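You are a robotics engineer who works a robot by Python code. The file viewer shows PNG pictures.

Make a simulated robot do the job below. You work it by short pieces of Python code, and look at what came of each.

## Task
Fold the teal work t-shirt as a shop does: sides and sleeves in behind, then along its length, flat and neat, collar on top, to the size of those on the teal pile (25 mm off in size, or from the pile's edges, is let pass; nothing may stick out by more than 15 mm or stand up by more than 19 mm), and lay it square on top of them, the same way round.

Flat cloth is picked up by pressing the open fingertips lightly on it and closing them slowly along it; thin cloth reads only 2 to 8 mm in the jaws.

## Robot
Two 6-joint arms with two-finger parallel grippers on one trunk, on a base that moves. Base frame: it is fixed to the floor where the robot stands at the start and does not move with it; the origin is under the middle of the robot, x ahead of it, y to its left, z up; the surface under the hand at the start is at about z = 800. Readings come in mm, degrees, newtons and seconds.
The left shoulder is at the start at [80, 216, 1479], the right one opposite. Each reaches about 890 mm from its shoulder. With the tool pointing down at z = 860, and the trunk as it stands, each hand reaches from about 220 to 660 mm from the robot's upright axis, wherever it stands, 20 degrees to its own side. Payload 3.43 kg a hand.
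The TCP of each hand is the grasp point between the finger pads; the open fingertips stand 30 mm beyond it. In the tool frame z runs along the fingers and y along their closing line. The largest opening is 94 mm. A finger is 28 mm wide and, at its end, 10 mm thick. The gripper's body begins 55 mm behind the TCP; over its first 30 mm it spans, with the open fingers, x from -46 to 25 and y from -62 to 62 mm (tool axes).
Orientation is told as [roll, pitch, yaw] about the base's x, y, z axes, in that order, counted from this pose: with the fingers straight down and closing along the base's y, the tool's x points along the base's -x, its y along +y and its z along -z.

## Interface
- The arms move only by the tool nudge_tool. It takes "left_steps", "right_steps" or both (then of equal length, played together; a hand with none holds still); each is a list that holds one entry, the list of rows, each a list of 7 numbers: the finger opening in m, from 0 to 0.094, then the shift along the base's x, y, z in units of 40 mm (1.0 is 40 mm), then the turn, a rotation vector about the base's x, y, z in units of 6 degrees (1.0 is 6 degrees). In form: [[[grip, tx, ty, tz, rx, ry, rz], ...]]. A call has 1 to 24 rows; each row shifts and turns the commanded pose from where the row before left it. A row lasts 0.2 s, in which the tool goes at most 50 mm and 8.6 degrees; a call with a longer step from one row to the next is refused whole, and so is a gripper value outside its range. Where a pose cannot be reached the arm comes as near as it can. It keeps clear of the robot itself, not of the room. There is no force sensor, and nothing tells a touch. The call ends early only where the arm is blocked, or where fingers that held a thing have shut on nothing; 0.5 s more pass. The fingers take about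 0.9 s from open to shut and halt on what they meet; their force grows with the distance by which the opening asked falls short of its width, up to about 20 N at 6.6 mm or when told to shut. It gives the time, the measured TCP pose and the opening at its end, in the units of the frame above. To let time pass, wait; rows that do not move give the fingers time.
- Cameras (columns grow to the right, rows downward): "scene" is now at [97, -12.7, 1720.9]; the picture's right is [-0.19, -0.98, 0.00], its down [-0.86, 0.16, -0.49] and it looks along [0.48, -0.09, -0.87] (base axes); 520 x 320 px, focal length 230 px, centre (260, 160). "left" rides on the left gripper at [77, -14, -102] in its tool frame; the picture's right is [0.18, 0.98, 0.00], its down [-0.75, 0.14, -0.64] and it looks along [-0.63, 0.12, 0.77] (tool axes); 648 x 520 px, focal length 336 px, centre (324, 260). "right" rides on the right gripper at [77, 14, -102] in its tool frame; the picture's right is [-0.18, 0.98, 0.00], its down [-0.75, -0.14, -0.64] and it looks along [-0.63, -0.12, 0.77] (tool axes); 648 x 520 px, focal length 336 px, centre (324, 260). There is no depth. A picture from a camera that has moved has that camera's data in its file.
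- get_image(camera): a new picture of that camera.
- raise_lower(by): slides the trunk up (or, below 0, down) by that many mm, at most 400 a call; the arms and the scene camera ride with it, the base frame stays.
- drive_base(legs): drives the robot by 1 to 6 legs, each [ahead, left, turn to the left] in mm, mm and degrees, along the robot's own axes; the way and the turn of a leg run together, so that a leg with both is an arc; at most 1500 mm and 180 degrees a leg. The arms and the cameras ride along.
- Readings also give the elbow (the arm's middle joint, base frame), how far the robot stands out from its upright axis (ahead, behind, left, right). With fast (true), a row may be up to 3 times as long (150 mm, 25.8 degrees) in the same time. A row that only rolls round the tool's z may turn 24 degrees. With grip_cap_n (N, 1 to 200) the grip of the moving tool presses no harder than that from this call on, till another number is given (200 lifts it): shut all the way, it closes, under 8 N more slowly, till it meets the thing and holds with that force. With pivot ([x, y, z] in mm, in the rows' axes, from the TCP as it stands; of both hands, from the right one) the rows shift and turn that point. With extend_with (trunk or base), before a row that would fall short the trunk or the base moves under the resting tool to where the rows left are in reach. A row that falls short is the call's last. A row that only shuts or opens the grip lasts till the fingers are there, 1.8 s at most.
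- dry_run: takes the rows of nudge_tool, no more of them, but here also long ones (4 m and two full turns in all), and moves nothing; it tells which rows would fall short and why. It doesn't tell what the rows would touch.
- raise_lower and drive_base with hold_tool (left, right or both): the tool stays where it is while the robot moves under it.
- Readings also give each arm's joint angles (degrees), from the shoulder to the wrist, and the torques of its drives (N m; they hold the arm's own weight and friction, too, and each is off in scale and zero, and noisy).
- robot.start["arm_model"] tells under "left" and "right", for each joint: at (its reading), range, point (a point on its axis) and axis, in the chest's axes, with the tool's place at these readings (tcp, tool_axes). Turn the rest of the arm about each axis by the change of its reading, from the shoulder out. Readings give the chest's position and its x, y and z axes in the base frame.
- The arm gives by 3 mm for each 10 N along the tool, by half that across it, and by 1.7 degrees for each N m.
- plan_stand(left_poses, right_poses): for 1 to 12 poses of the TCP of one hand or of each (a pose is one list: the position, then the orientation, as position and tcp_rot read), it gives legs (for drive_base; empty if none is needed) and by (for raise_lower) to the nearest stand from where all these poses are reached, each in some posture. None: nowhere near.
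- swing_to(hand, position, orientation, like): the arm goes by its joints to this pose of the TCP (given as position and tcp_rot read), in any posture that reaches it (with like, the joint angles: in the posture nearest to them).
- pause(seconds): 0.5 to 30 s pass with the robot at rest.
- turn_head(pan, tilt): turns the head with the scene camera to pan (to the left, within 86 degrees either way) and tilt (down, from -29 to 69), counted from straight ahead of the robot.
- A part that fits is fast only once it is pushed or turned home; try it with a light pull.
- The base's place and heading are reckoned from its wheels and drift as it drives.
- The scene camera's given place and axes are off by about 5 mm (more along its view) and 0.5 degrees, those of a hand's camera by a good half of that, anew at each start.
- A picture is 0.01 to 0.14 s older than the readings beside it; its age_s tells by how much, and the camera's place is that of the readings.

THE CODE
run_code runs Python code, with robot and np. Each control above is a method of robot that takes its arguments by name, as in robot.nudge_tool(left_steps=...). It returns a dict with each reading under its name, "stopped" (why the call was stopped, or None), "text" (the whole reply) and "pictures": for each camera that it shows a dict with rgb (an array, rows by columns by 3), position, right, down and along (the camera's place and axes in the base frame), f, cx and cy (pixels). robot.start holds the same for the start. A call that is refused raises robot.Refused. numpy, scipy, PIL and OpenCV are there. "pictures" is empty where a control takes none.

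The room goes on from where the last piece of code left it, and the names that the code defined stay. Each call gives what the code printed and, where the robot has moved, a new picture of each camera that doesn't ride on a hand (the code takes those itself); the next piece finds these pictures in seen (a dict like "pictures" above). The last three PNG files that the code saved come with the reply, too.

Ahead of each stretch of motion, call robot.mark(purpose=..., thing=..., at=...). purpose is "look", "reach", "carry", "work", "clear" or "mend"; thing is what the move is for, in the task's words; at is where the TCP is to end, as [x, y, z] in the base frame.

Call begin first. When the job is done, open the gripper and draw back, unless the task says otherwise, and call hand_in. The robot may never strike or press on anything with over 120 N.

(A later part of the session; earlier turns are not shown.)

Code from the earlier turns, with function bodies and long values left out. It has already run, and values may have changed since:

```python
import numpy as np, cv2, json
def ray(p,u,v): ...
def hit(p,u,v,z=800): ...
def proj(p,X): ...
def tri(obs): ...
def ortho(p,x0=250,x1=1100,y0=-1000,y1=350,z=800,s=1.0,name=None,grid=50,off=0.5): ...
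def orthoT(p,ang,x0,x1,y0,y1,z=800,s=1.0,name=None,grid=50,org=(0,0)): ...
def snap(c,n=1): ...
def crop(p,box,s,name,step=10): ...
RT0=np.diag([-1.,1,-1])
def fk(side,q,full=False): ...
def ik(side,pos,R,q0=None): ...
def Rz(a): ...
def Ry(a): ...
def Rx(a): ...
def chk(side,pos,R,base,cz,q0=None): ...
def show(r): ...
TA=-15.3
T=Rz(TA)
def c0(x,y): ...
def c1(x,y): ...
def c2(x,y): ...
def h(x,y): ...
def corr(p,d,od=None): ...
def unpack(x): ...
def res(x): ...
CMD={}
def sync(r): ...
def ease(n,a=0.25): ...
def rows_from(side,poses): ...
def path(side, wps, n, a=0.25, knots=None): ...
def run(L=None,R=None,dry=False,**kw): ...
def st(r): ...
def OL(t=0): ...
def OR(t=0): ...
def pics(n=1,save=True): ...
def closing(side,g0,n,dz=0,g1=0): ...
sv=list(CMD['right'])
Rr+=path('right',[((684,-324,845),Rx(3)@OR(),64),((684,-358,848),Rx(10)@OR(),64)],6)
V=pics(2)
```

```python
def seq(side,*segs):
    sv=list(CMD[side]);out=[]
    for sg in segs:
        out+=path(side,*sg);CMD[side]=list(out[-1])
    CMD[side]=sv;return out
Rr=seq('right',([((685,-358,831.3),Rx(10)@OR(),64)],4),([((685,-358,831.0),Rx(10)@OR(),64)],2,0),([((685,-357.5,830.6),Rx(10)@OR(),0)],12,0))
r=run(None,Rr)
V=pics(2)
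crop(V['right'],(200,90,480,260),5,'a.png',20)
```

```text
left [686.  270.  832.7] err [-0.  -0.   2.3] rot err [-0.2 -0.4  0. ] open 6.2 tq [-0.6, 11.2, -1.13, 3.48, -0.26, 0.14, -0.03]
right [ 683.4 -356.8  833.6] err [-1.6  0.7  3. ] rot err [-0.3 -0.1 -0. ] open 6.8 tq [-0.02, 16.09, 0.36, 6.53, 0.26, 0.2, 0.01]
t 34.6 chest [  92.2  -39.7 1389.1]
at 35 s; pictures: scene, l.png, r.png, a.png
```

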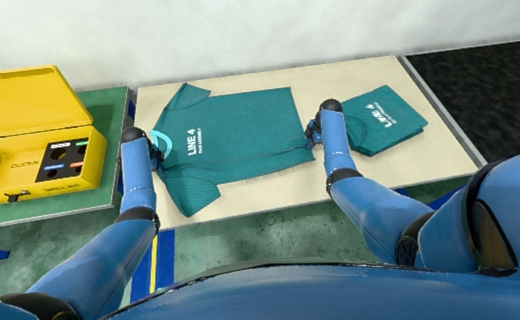

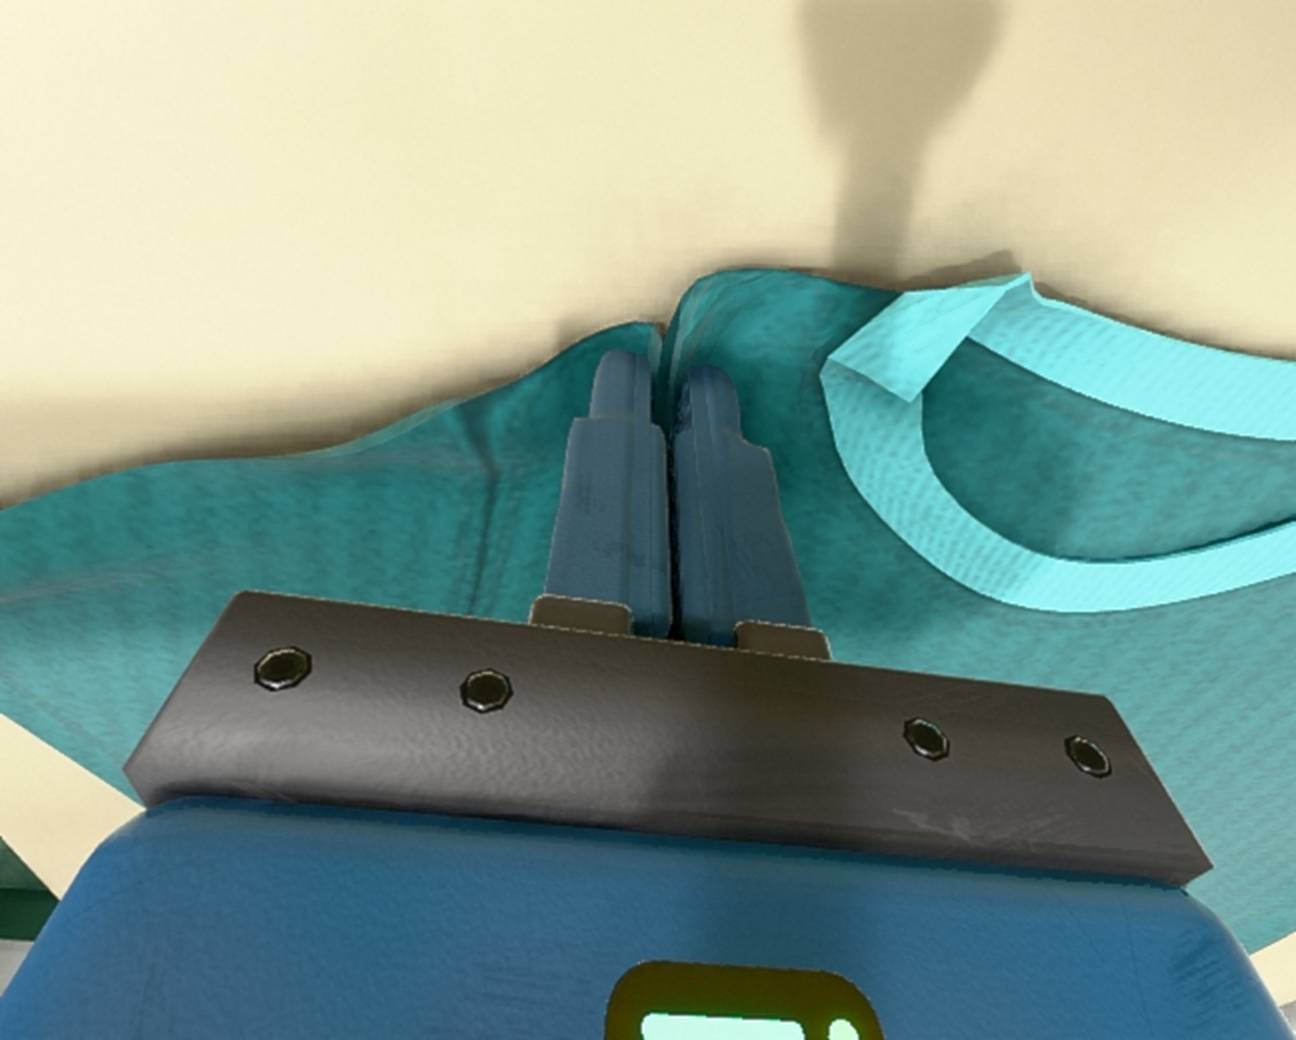

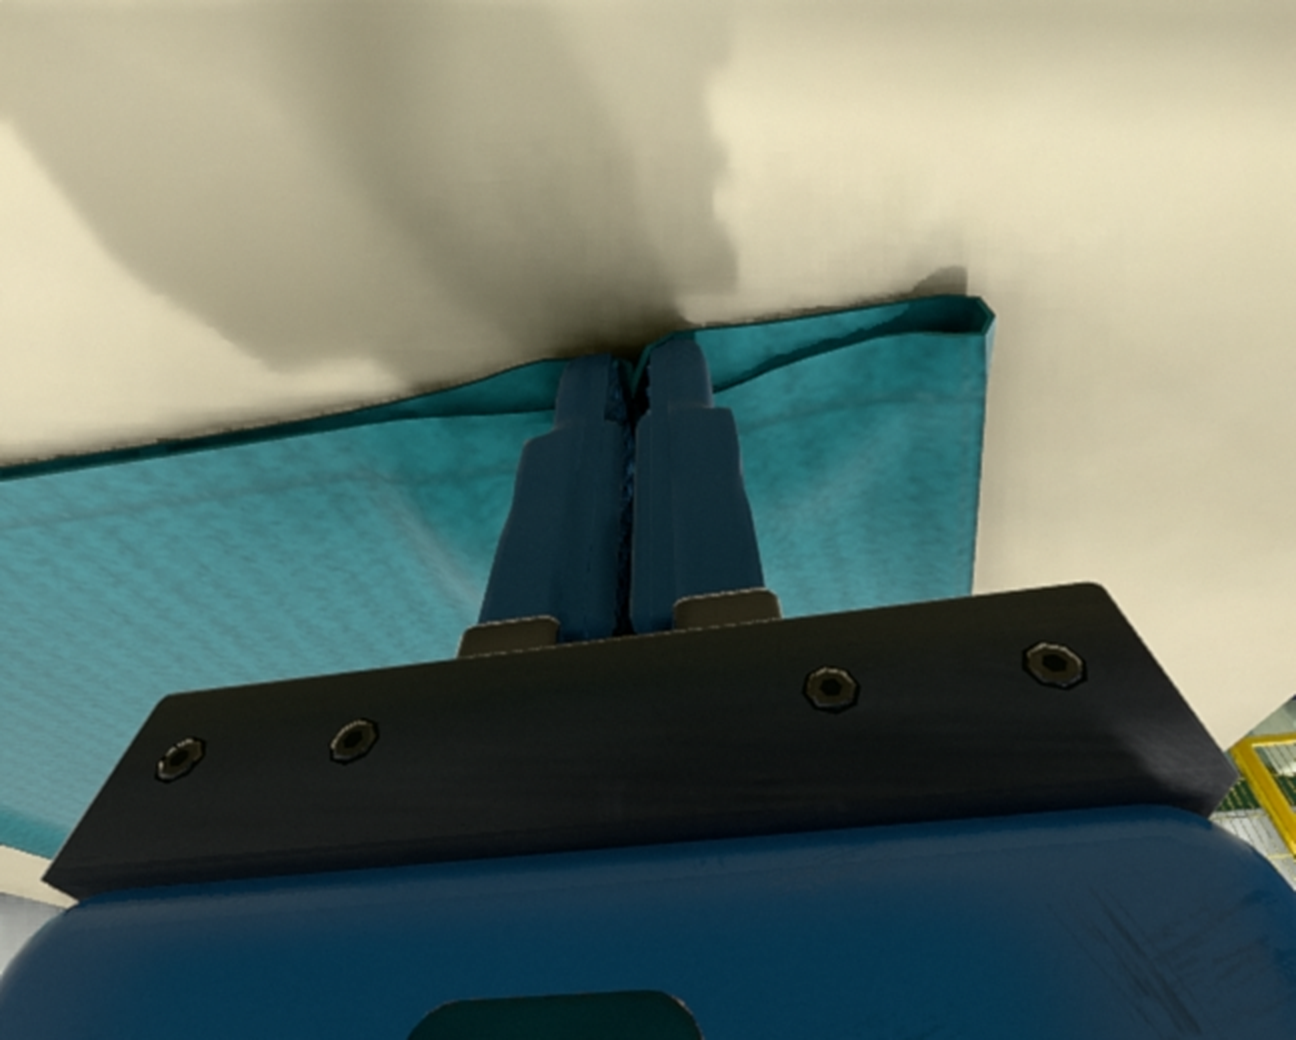

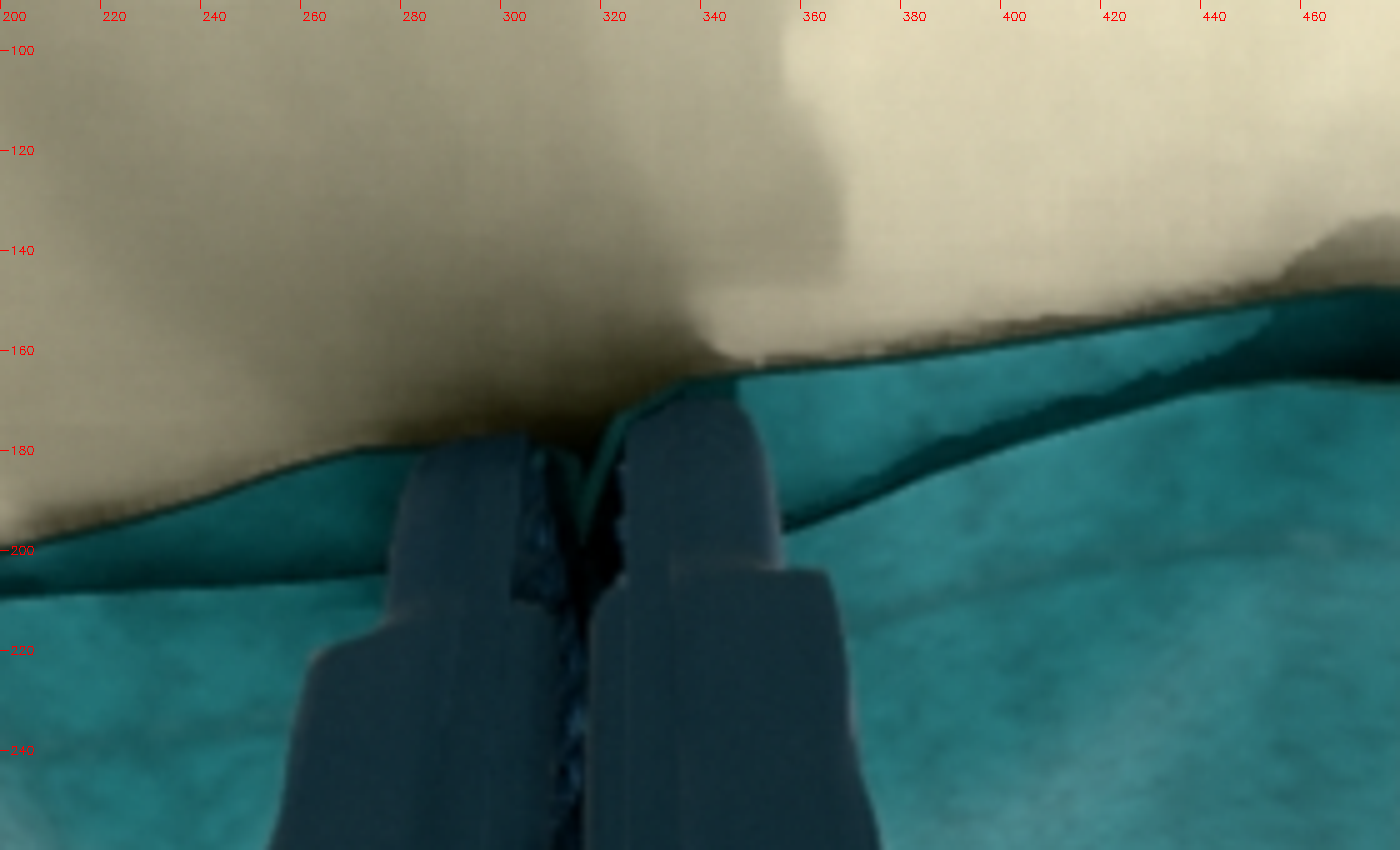

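```python
robot.mark(purpose='work',thing='teal work t-shirt: fold near side and sleeve behind',at=list(T@np.array([475,272,836.])))
def ORh(t): return Ry(-t)@Rx(10)@Rz(90)@RT0
L=path('left',[((700,272,880),OL(3),0),((790,273,1075),OL(25),0)],18)
R=path('right',[((700,-360,880),ORh(3),0),((790,-361,1075),ORh(25),0)],18)
run(L,R,dry=True)
r=run(L,R)
V=pics(2)
crop(V['scene'],(110,50,390,250),5,'a.png',20)
```

```text
every row is in reach
left [ 788.7  272.6 1074.8] err [-1.3 -0.4 -0.2] rot err [ 0.2 -0.1  0.1] open 4.4 tq [-0.44, 16.02, -0.77, 4.84, -0.31, 0.71, 0.01]
right [ 789.9 -359.8 1075.5] err [-0.1  1.2  0.5] rot err [-0.   0.2 -0. ] open 5.6 tq [0.99, 20.34, 0.49, 7.63, 0.19, 0.55, 0.01]
t 39.3 chest [  94.1  -39.5 1389.1]
at 40 s; pictures: scene, l.png, r.png, a.png
```

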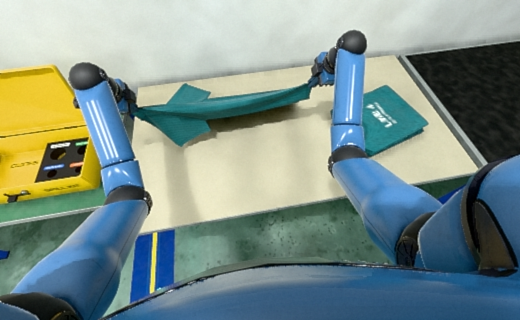

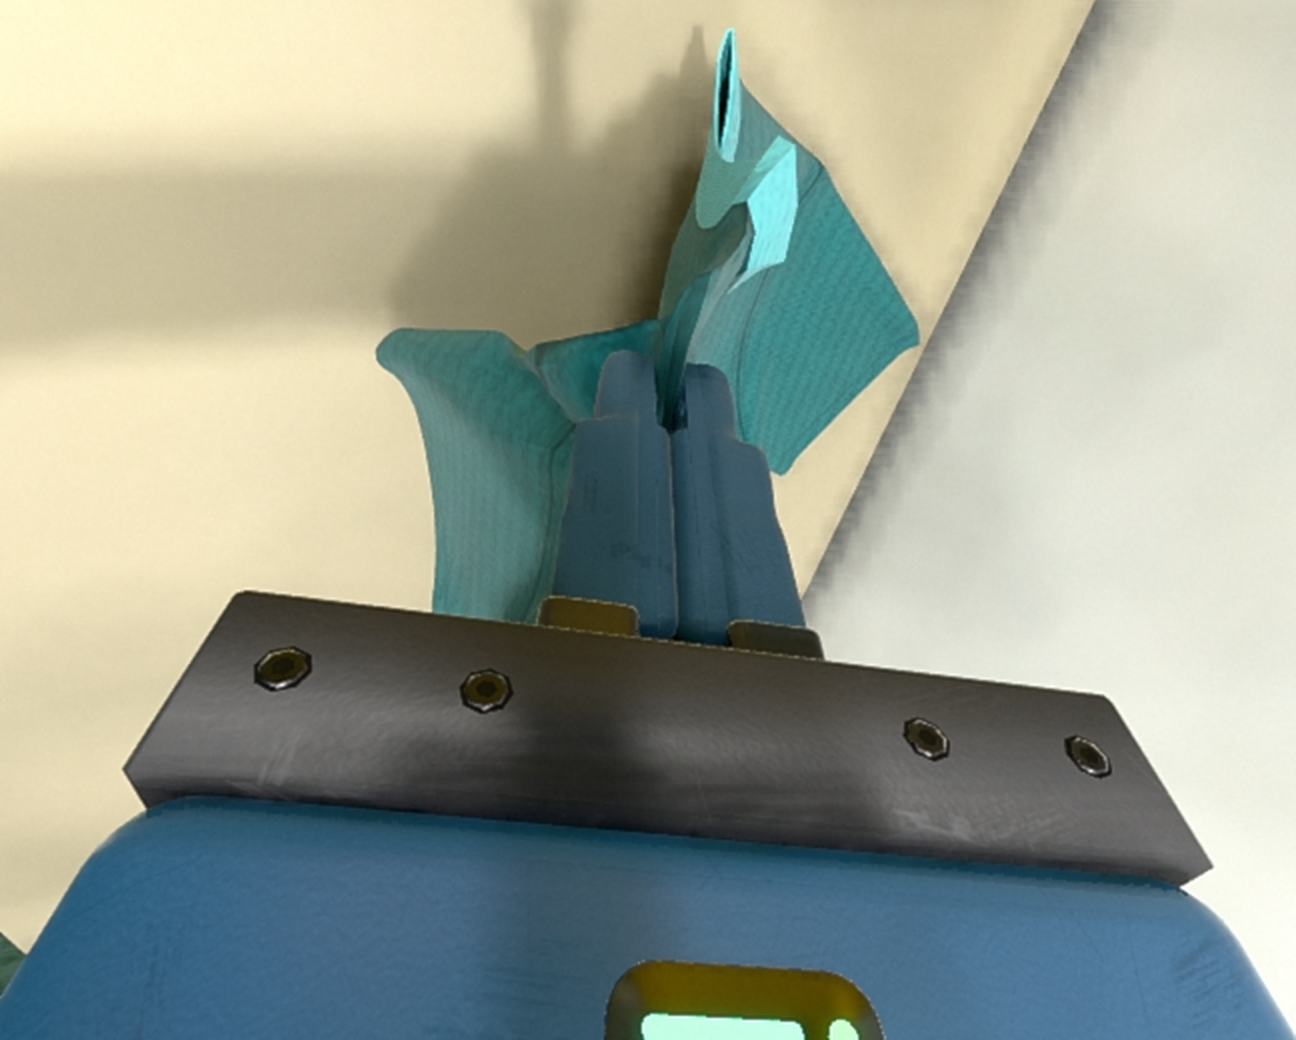

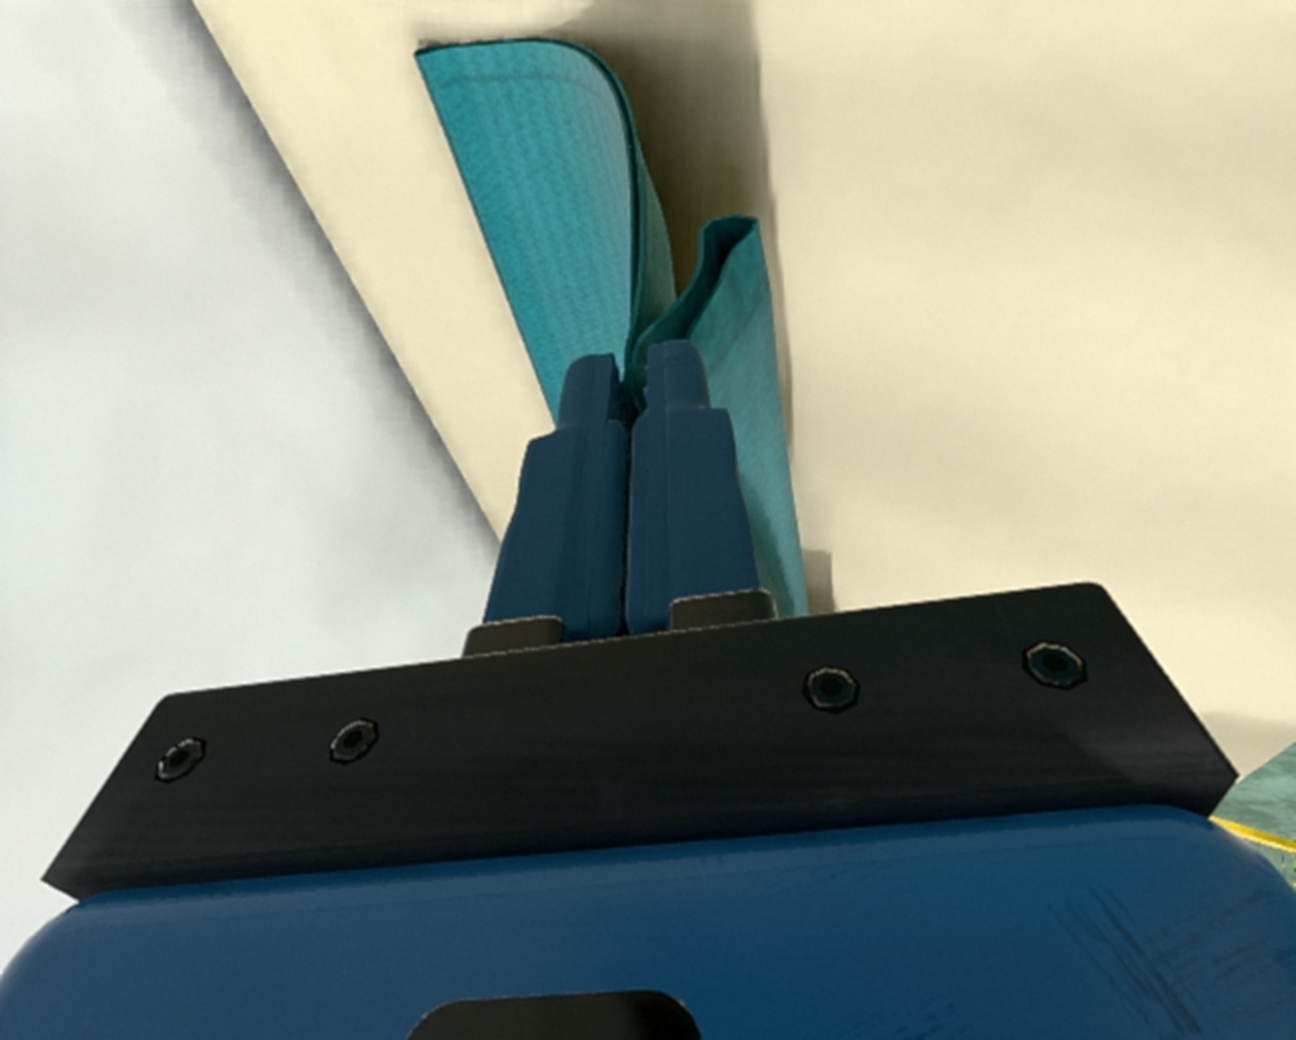

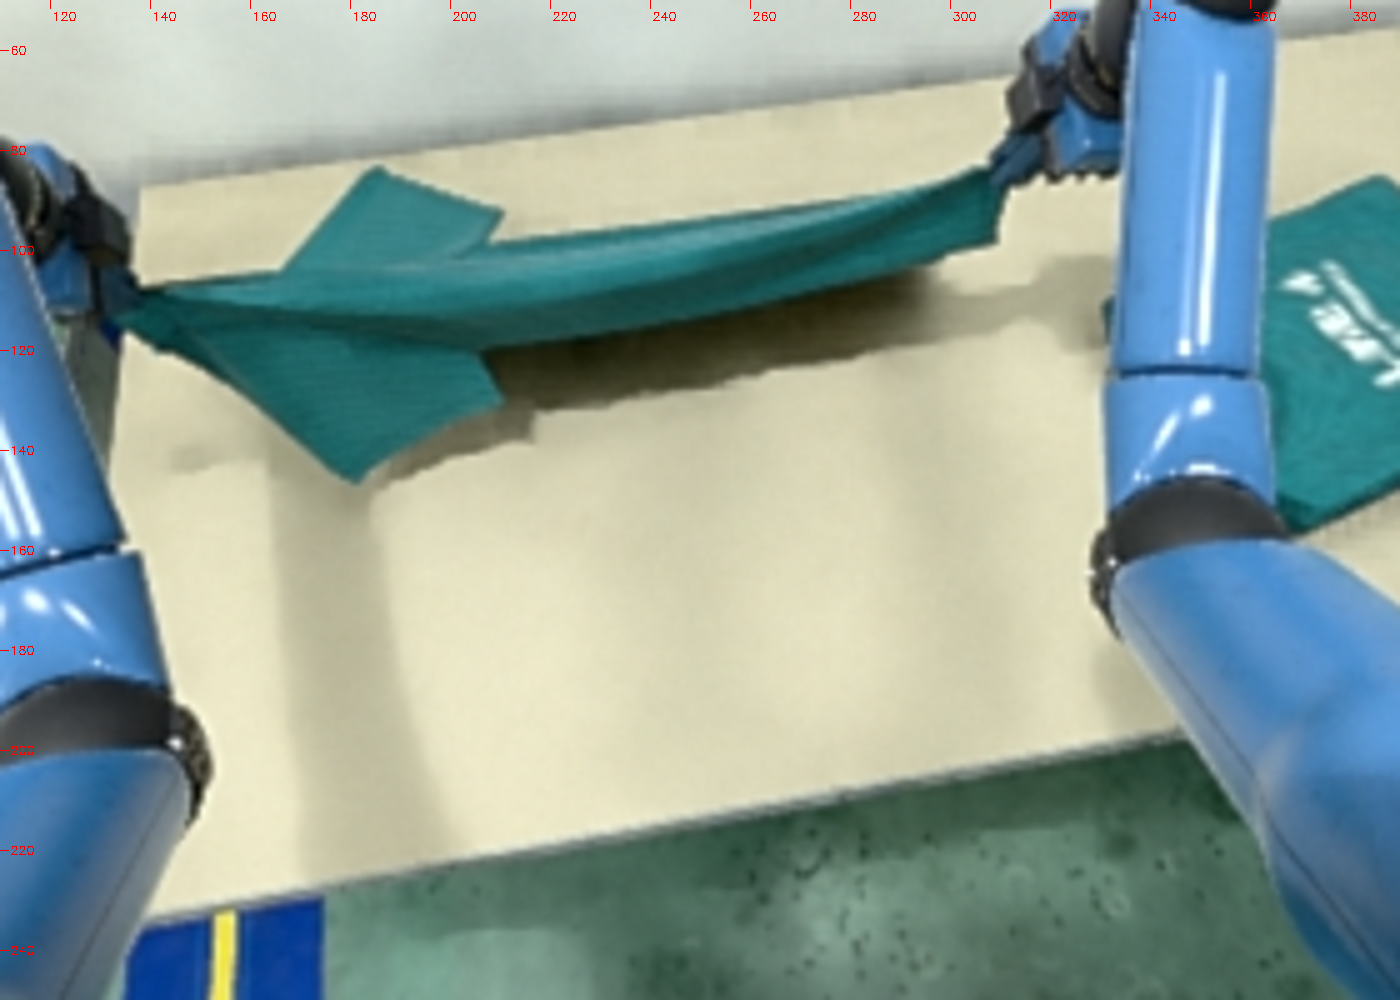

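```python
X,e=tri([(V['left'],380/2,352/2),(V['scene'],181.5,146.5)]);print('tip',T.T@X,e)
def hitX(p,u,v,X0):
    d=T.T@ray(p,u,v);o=T.T@np.array(p['position']);return o+d*(X0-o[0])/d[0]
for xy in [(150,288),(300,270),(450,258),(600,240),(750,218),(900,190),(980,170)]:
    print(hitX(V['scene'],110+xy[0]/5,50+xy[1]/5,800))
print('edge')
for xy in [(485,350),(600,338),(700,315),(850,280),(998,240)]:
    print(hitX(V['scene'],110+xy[0]/5,50+xy[1]/5,785))
print('far hem',T.T@hit(V['right'],415/2,52/2,802),'far tip',T.T@hit(V['left'],918/2,343/2,802),'far cuff',T.T@hit(V['left'],782/2,474/2,802))
X,e=tri([(V['right'],745/2,217/2),(V['scene'],110+998/5,50+240/5)]);print('hem corner',T.T@X,e)
```

```text
tip [770.4 176.4 835.7] [array([-0.6, -0.4]), array([ 0.1, -0.1])]
[ 800.   250.8 1052.4]
[ 800.   151.5 1049.6]
[ 800.    50.7 1041.2]
[ 800.   -55.  1038.2]
[ 800.  -163.8 1039. ]
[ 800.  -274.3 1045.6]
[ 800.  -332.9 1054. ]
edge
[785.   44.3 957.9]
[785.  -42.8 952.2]
[ 785.  -121.3  961.4]
[ 785.  -238.7  975.8]
[ 785.  -352.7  995.9]
far hem [1048.8 -356.1  802. ] far tip [1192.   150.4  802. ] far cuff [1099.6   28.2  802. ]
hem corner [ 801.7 -360.6  978.7] [array([ 1.1, -0.8]), array([-0.1, -0.1])]
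at 40 s; pictures: none, as the robot has not moved
```

```python
W=[(735,1042,26),(630,955,31),(540,876,36),(488,835.5,38)]
L=path('left',[((x,277,z),OL(t),0) for x,z,t in W],24,0.15)
R=path('right',[((x,-364,z+1.5),ORh(t),0) for x,z,t in W],24,0.15)
d=run(L,R,dry=True)
if 'every row' in d['text']:
    r=run(L,R)
    V=pics(2)
    orthoT(V['scene'],TA,380,1100,-500,450,z=803,s=1.5,name='o1.png')
```

```text
left hand would fall short: row 22, 23 (row 22: the arm would meet the robot's body; short by 10.0 mm and 0.0 degrees; the last pose is in reach with the trunk moved by 100.0 mm; with extend_with the robot looks for a place from which the rows are in reach)
right hand would fall short: row 22, 23 (row 22: the arm would meet the robot's body; short by 11.0 mm and 0.0 degrees; the last pose is in reach with the trunk moved by 100.0 mm; with extend_with the robot looks for a place from which the rows are in reach)
at 40 s; pictures: scene
```

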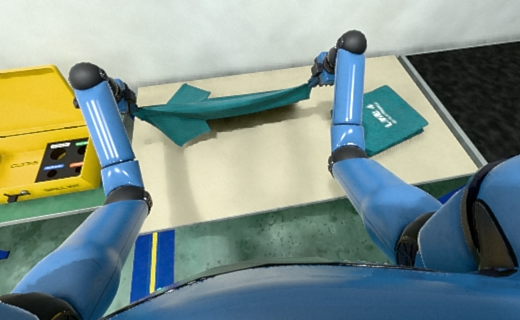

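```python
W=[(740,1042,26),(645,955,30),(560,876,33),(512,835.5,35)]
L=path('left',[((x,277,z),OL(t),0) for x,z,t in W],24,0.15)
R=path('right',[((x,-364,z+1.5),ORh(t),0) for x,z,t in W],24,0.15)
d=run(L,R,dry=True)
if 'every row' in d['text']:
    r=run(L,R)
    V=pics(2)
    orthoT(V['scene'],TA,380,1100,-500,450,z=803,s=1.5,name='o1.png')
```

```text
every row is in reach
left [510.6 277.3 835.3] err [-1.4  0.3 -0.2] rot err [-0.   0.3  0.1] open 4.4 tq [-0.51, 3.41, -1.34, 5.16, -0.11, 0.86, -0.05]
right [ 511.2 -363.3  838.4] err [-0.8  0.7  1.4] rot err [ 0.1 -0.1 -0.1] open 5.5 tq [1.16, 4.05, 0.37, 8.35, 0.41, 0.46, -0.03]
t 45.5 chest [  93.8  -39.4 1389.1]
at 46 s; pictures: scene, l.png, r.png, o1.png
```

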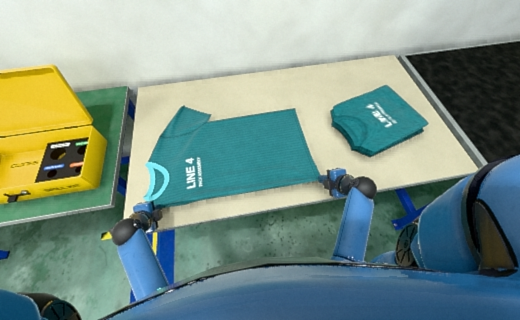

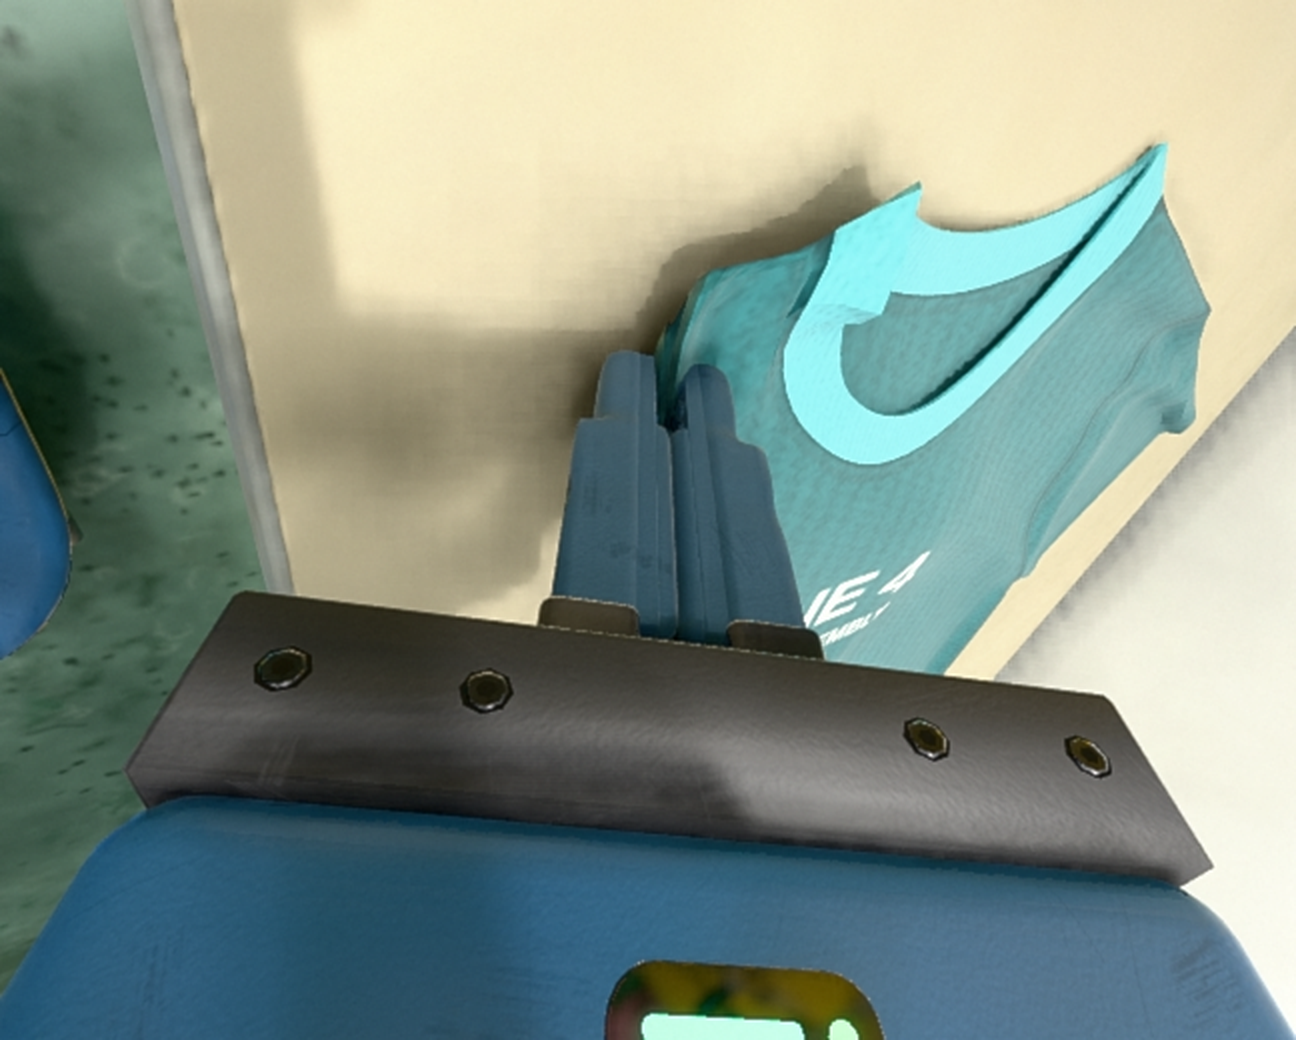

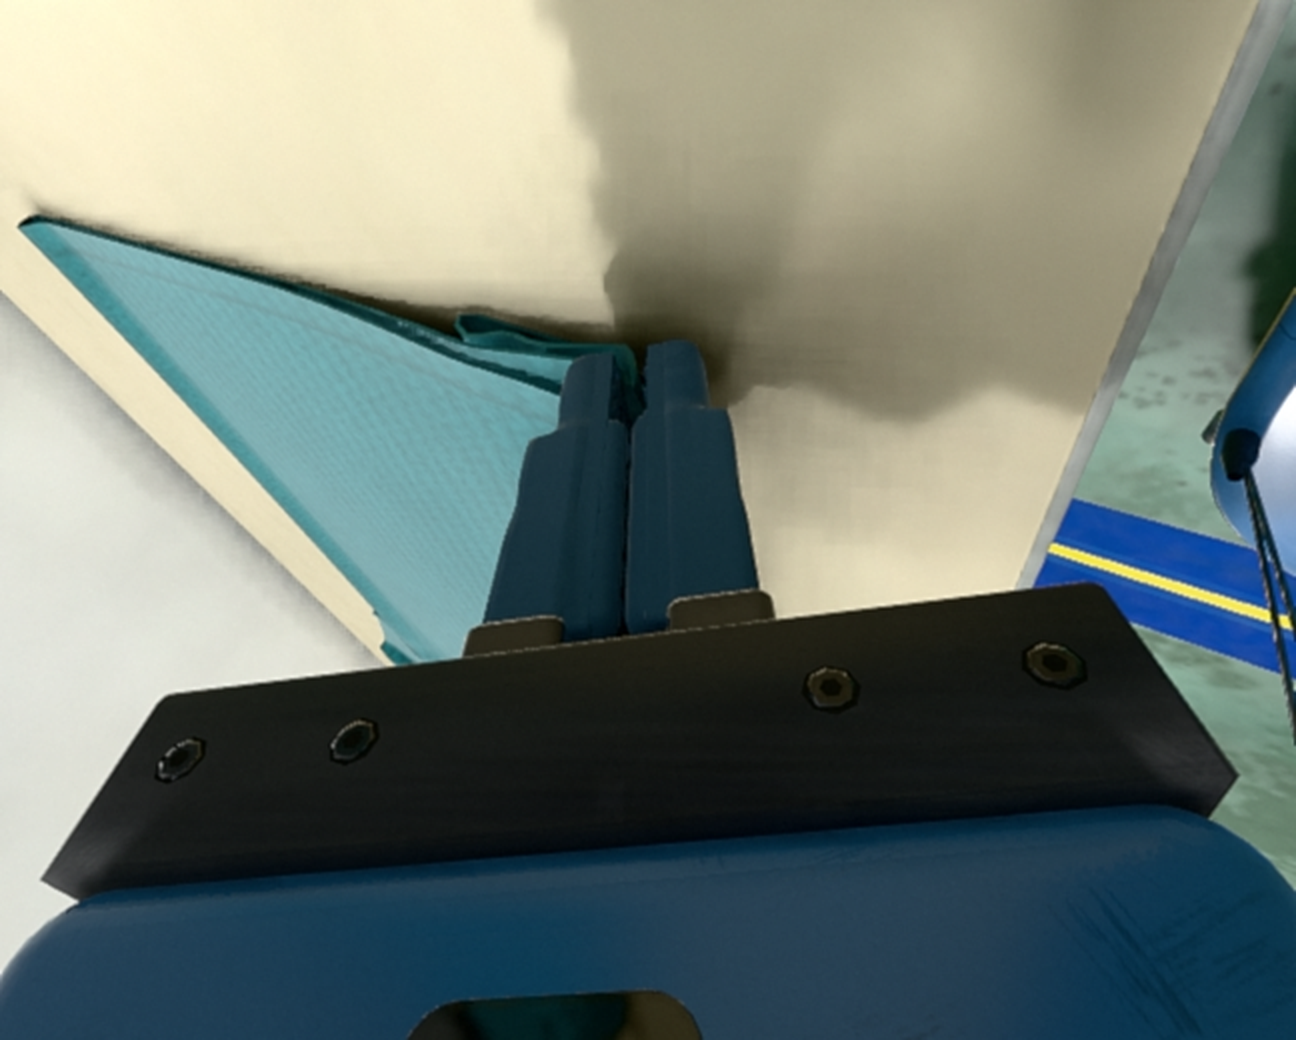

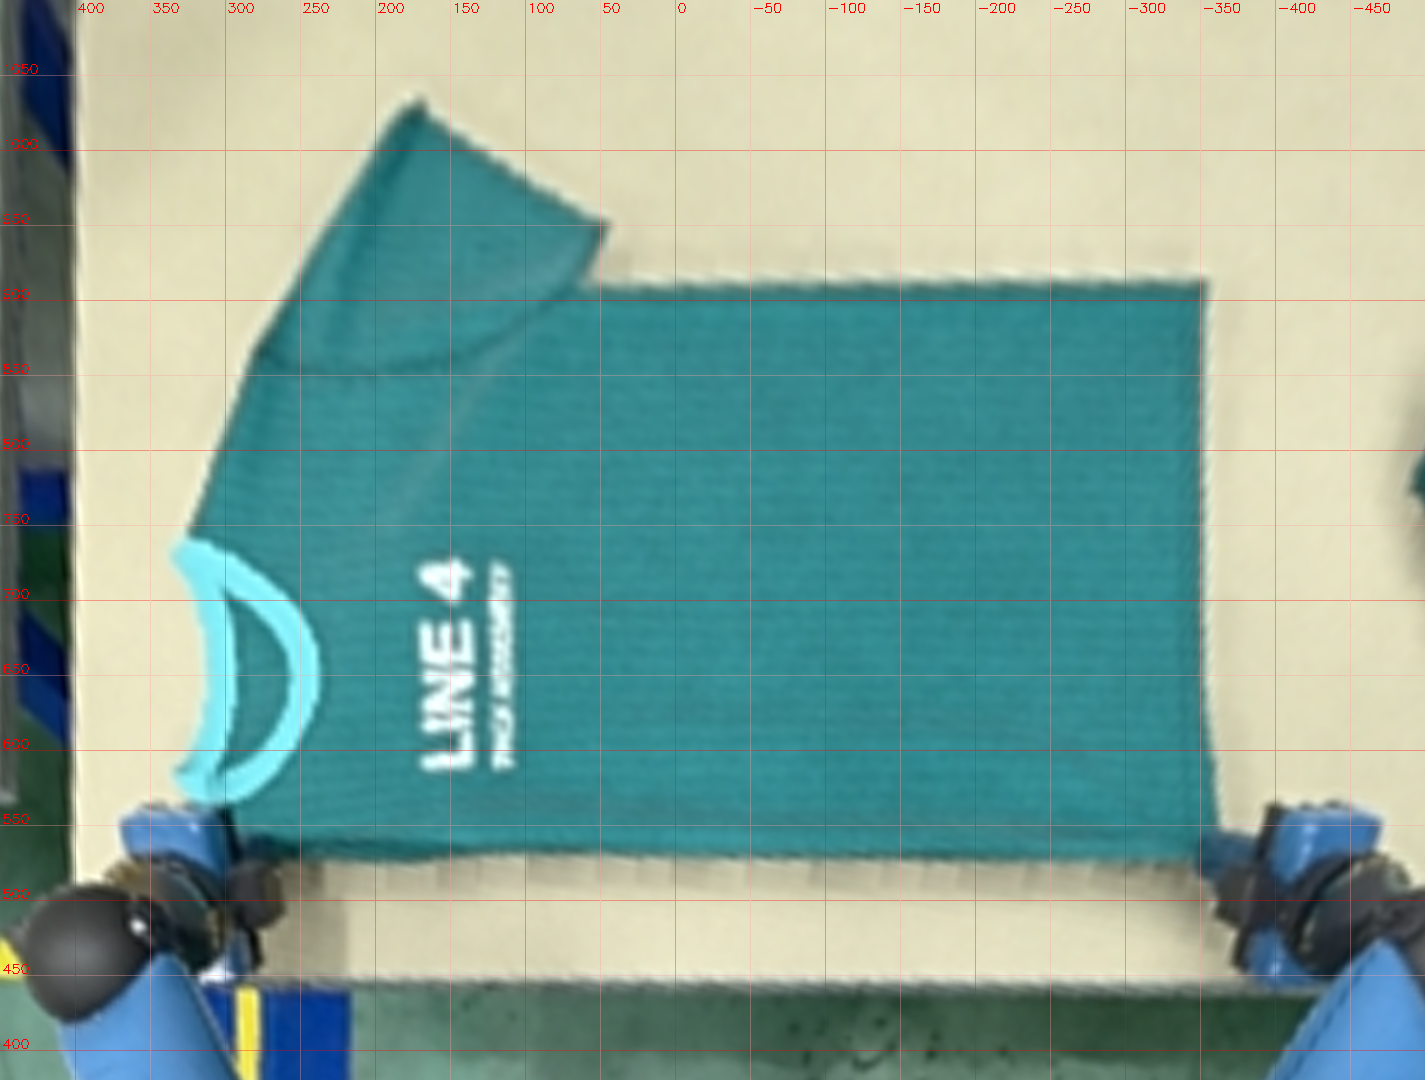

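```python
robot.mark(purpose='clear',thing='teal work t-shirt, near fold',at=list(T@np.array([560,275,960.])))
L=seq('left',([((511,273,836),OL(35),0)],1,0),([((511,273,854),OL(35),64)],5,0),([((509,274,857),OL(34),64)],2,0),([((505,278,885),OL(26),64),((560,278,960),OL(5),64)],8))
R=seq('right',([((511,-360,837.5),ORh(35),0)],1,0),([((511,-360,855.5),ORh(35),64)],5,0),([((509,-362,858.5),ORh(34),64)],2,0),([((505,-368,886),ORh(26),64),((560,-362,960),ORh(5),64)],8))
d=run(L,R,dry=True)
if 'every row' in d['text']:
    r=run(L,R)
    V=pics(2)
    orthoT(V['scene'],TA,380,1100,-500,450,z=805,s=1.5,name='o1.png')
```

```text
right hand would fall short: row 15, 16 (row 15: joint 5 at its end (1 is at the shoulder); short by 6.0 mm and 1.0 degrees; the last pose is in reach with the trunk moved by 50.0 mm; with extend_with the robot looks for a place from which the rows are in reach)
at 46 s; pictures: scene
```

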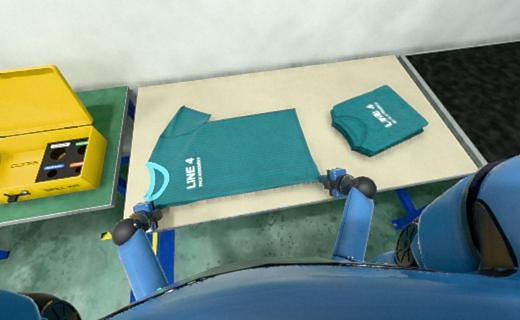

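```python
L=seq('left',([((511,273,836),OL(35),0)],1,0),([((511,273,854),OL(35),64)],5,0),([((509,274,857),OL(34),64)],2,0),([((507,278,888),OL(26),64),((590,280,935),OL(5),64)],8))
R=seq('right',([((511,-360,837.5),ORh(35),0)],1,0),([((511,-360,855.5),ORh(35),64)],5,0),([((509,-362,858.5),ORh(34),64)],2,0),([((507,-368,889),ORh(26),64),((590,-355,935),ORh(5),64)],8))
d=run(L,R,dry=True)
if 'every row' in d['text']:
    r=run(L,R)
    V=pics(2)
    orthoT(V['scene'],TA,380,1100,-500,450,z=805,s=1.5,name='o1.png')
```

```text
every row is in reach
left [588.5 280.2 934.6] err [-1.5  0.2 -0.4] rot err [ 0.  -0.2  0.1] open 63.4 tq [-1.0, 10.08, -0.89, 4.47, -0.07, 0.23, -0.01]
right [ 589.3 -353.9  935.8] err [-0.7  1.1  0.8] rot err [-0.3 -0.1 -0. ] open 64.0 tq [0.35, 13.07, 0.35, 7.36, 0.25, 0.08, 0.03]
t 50.0 chest [  93.5  -39.4 1389.1]
at 50 s; pictures: scene, l.png, r.png, o1.png
```

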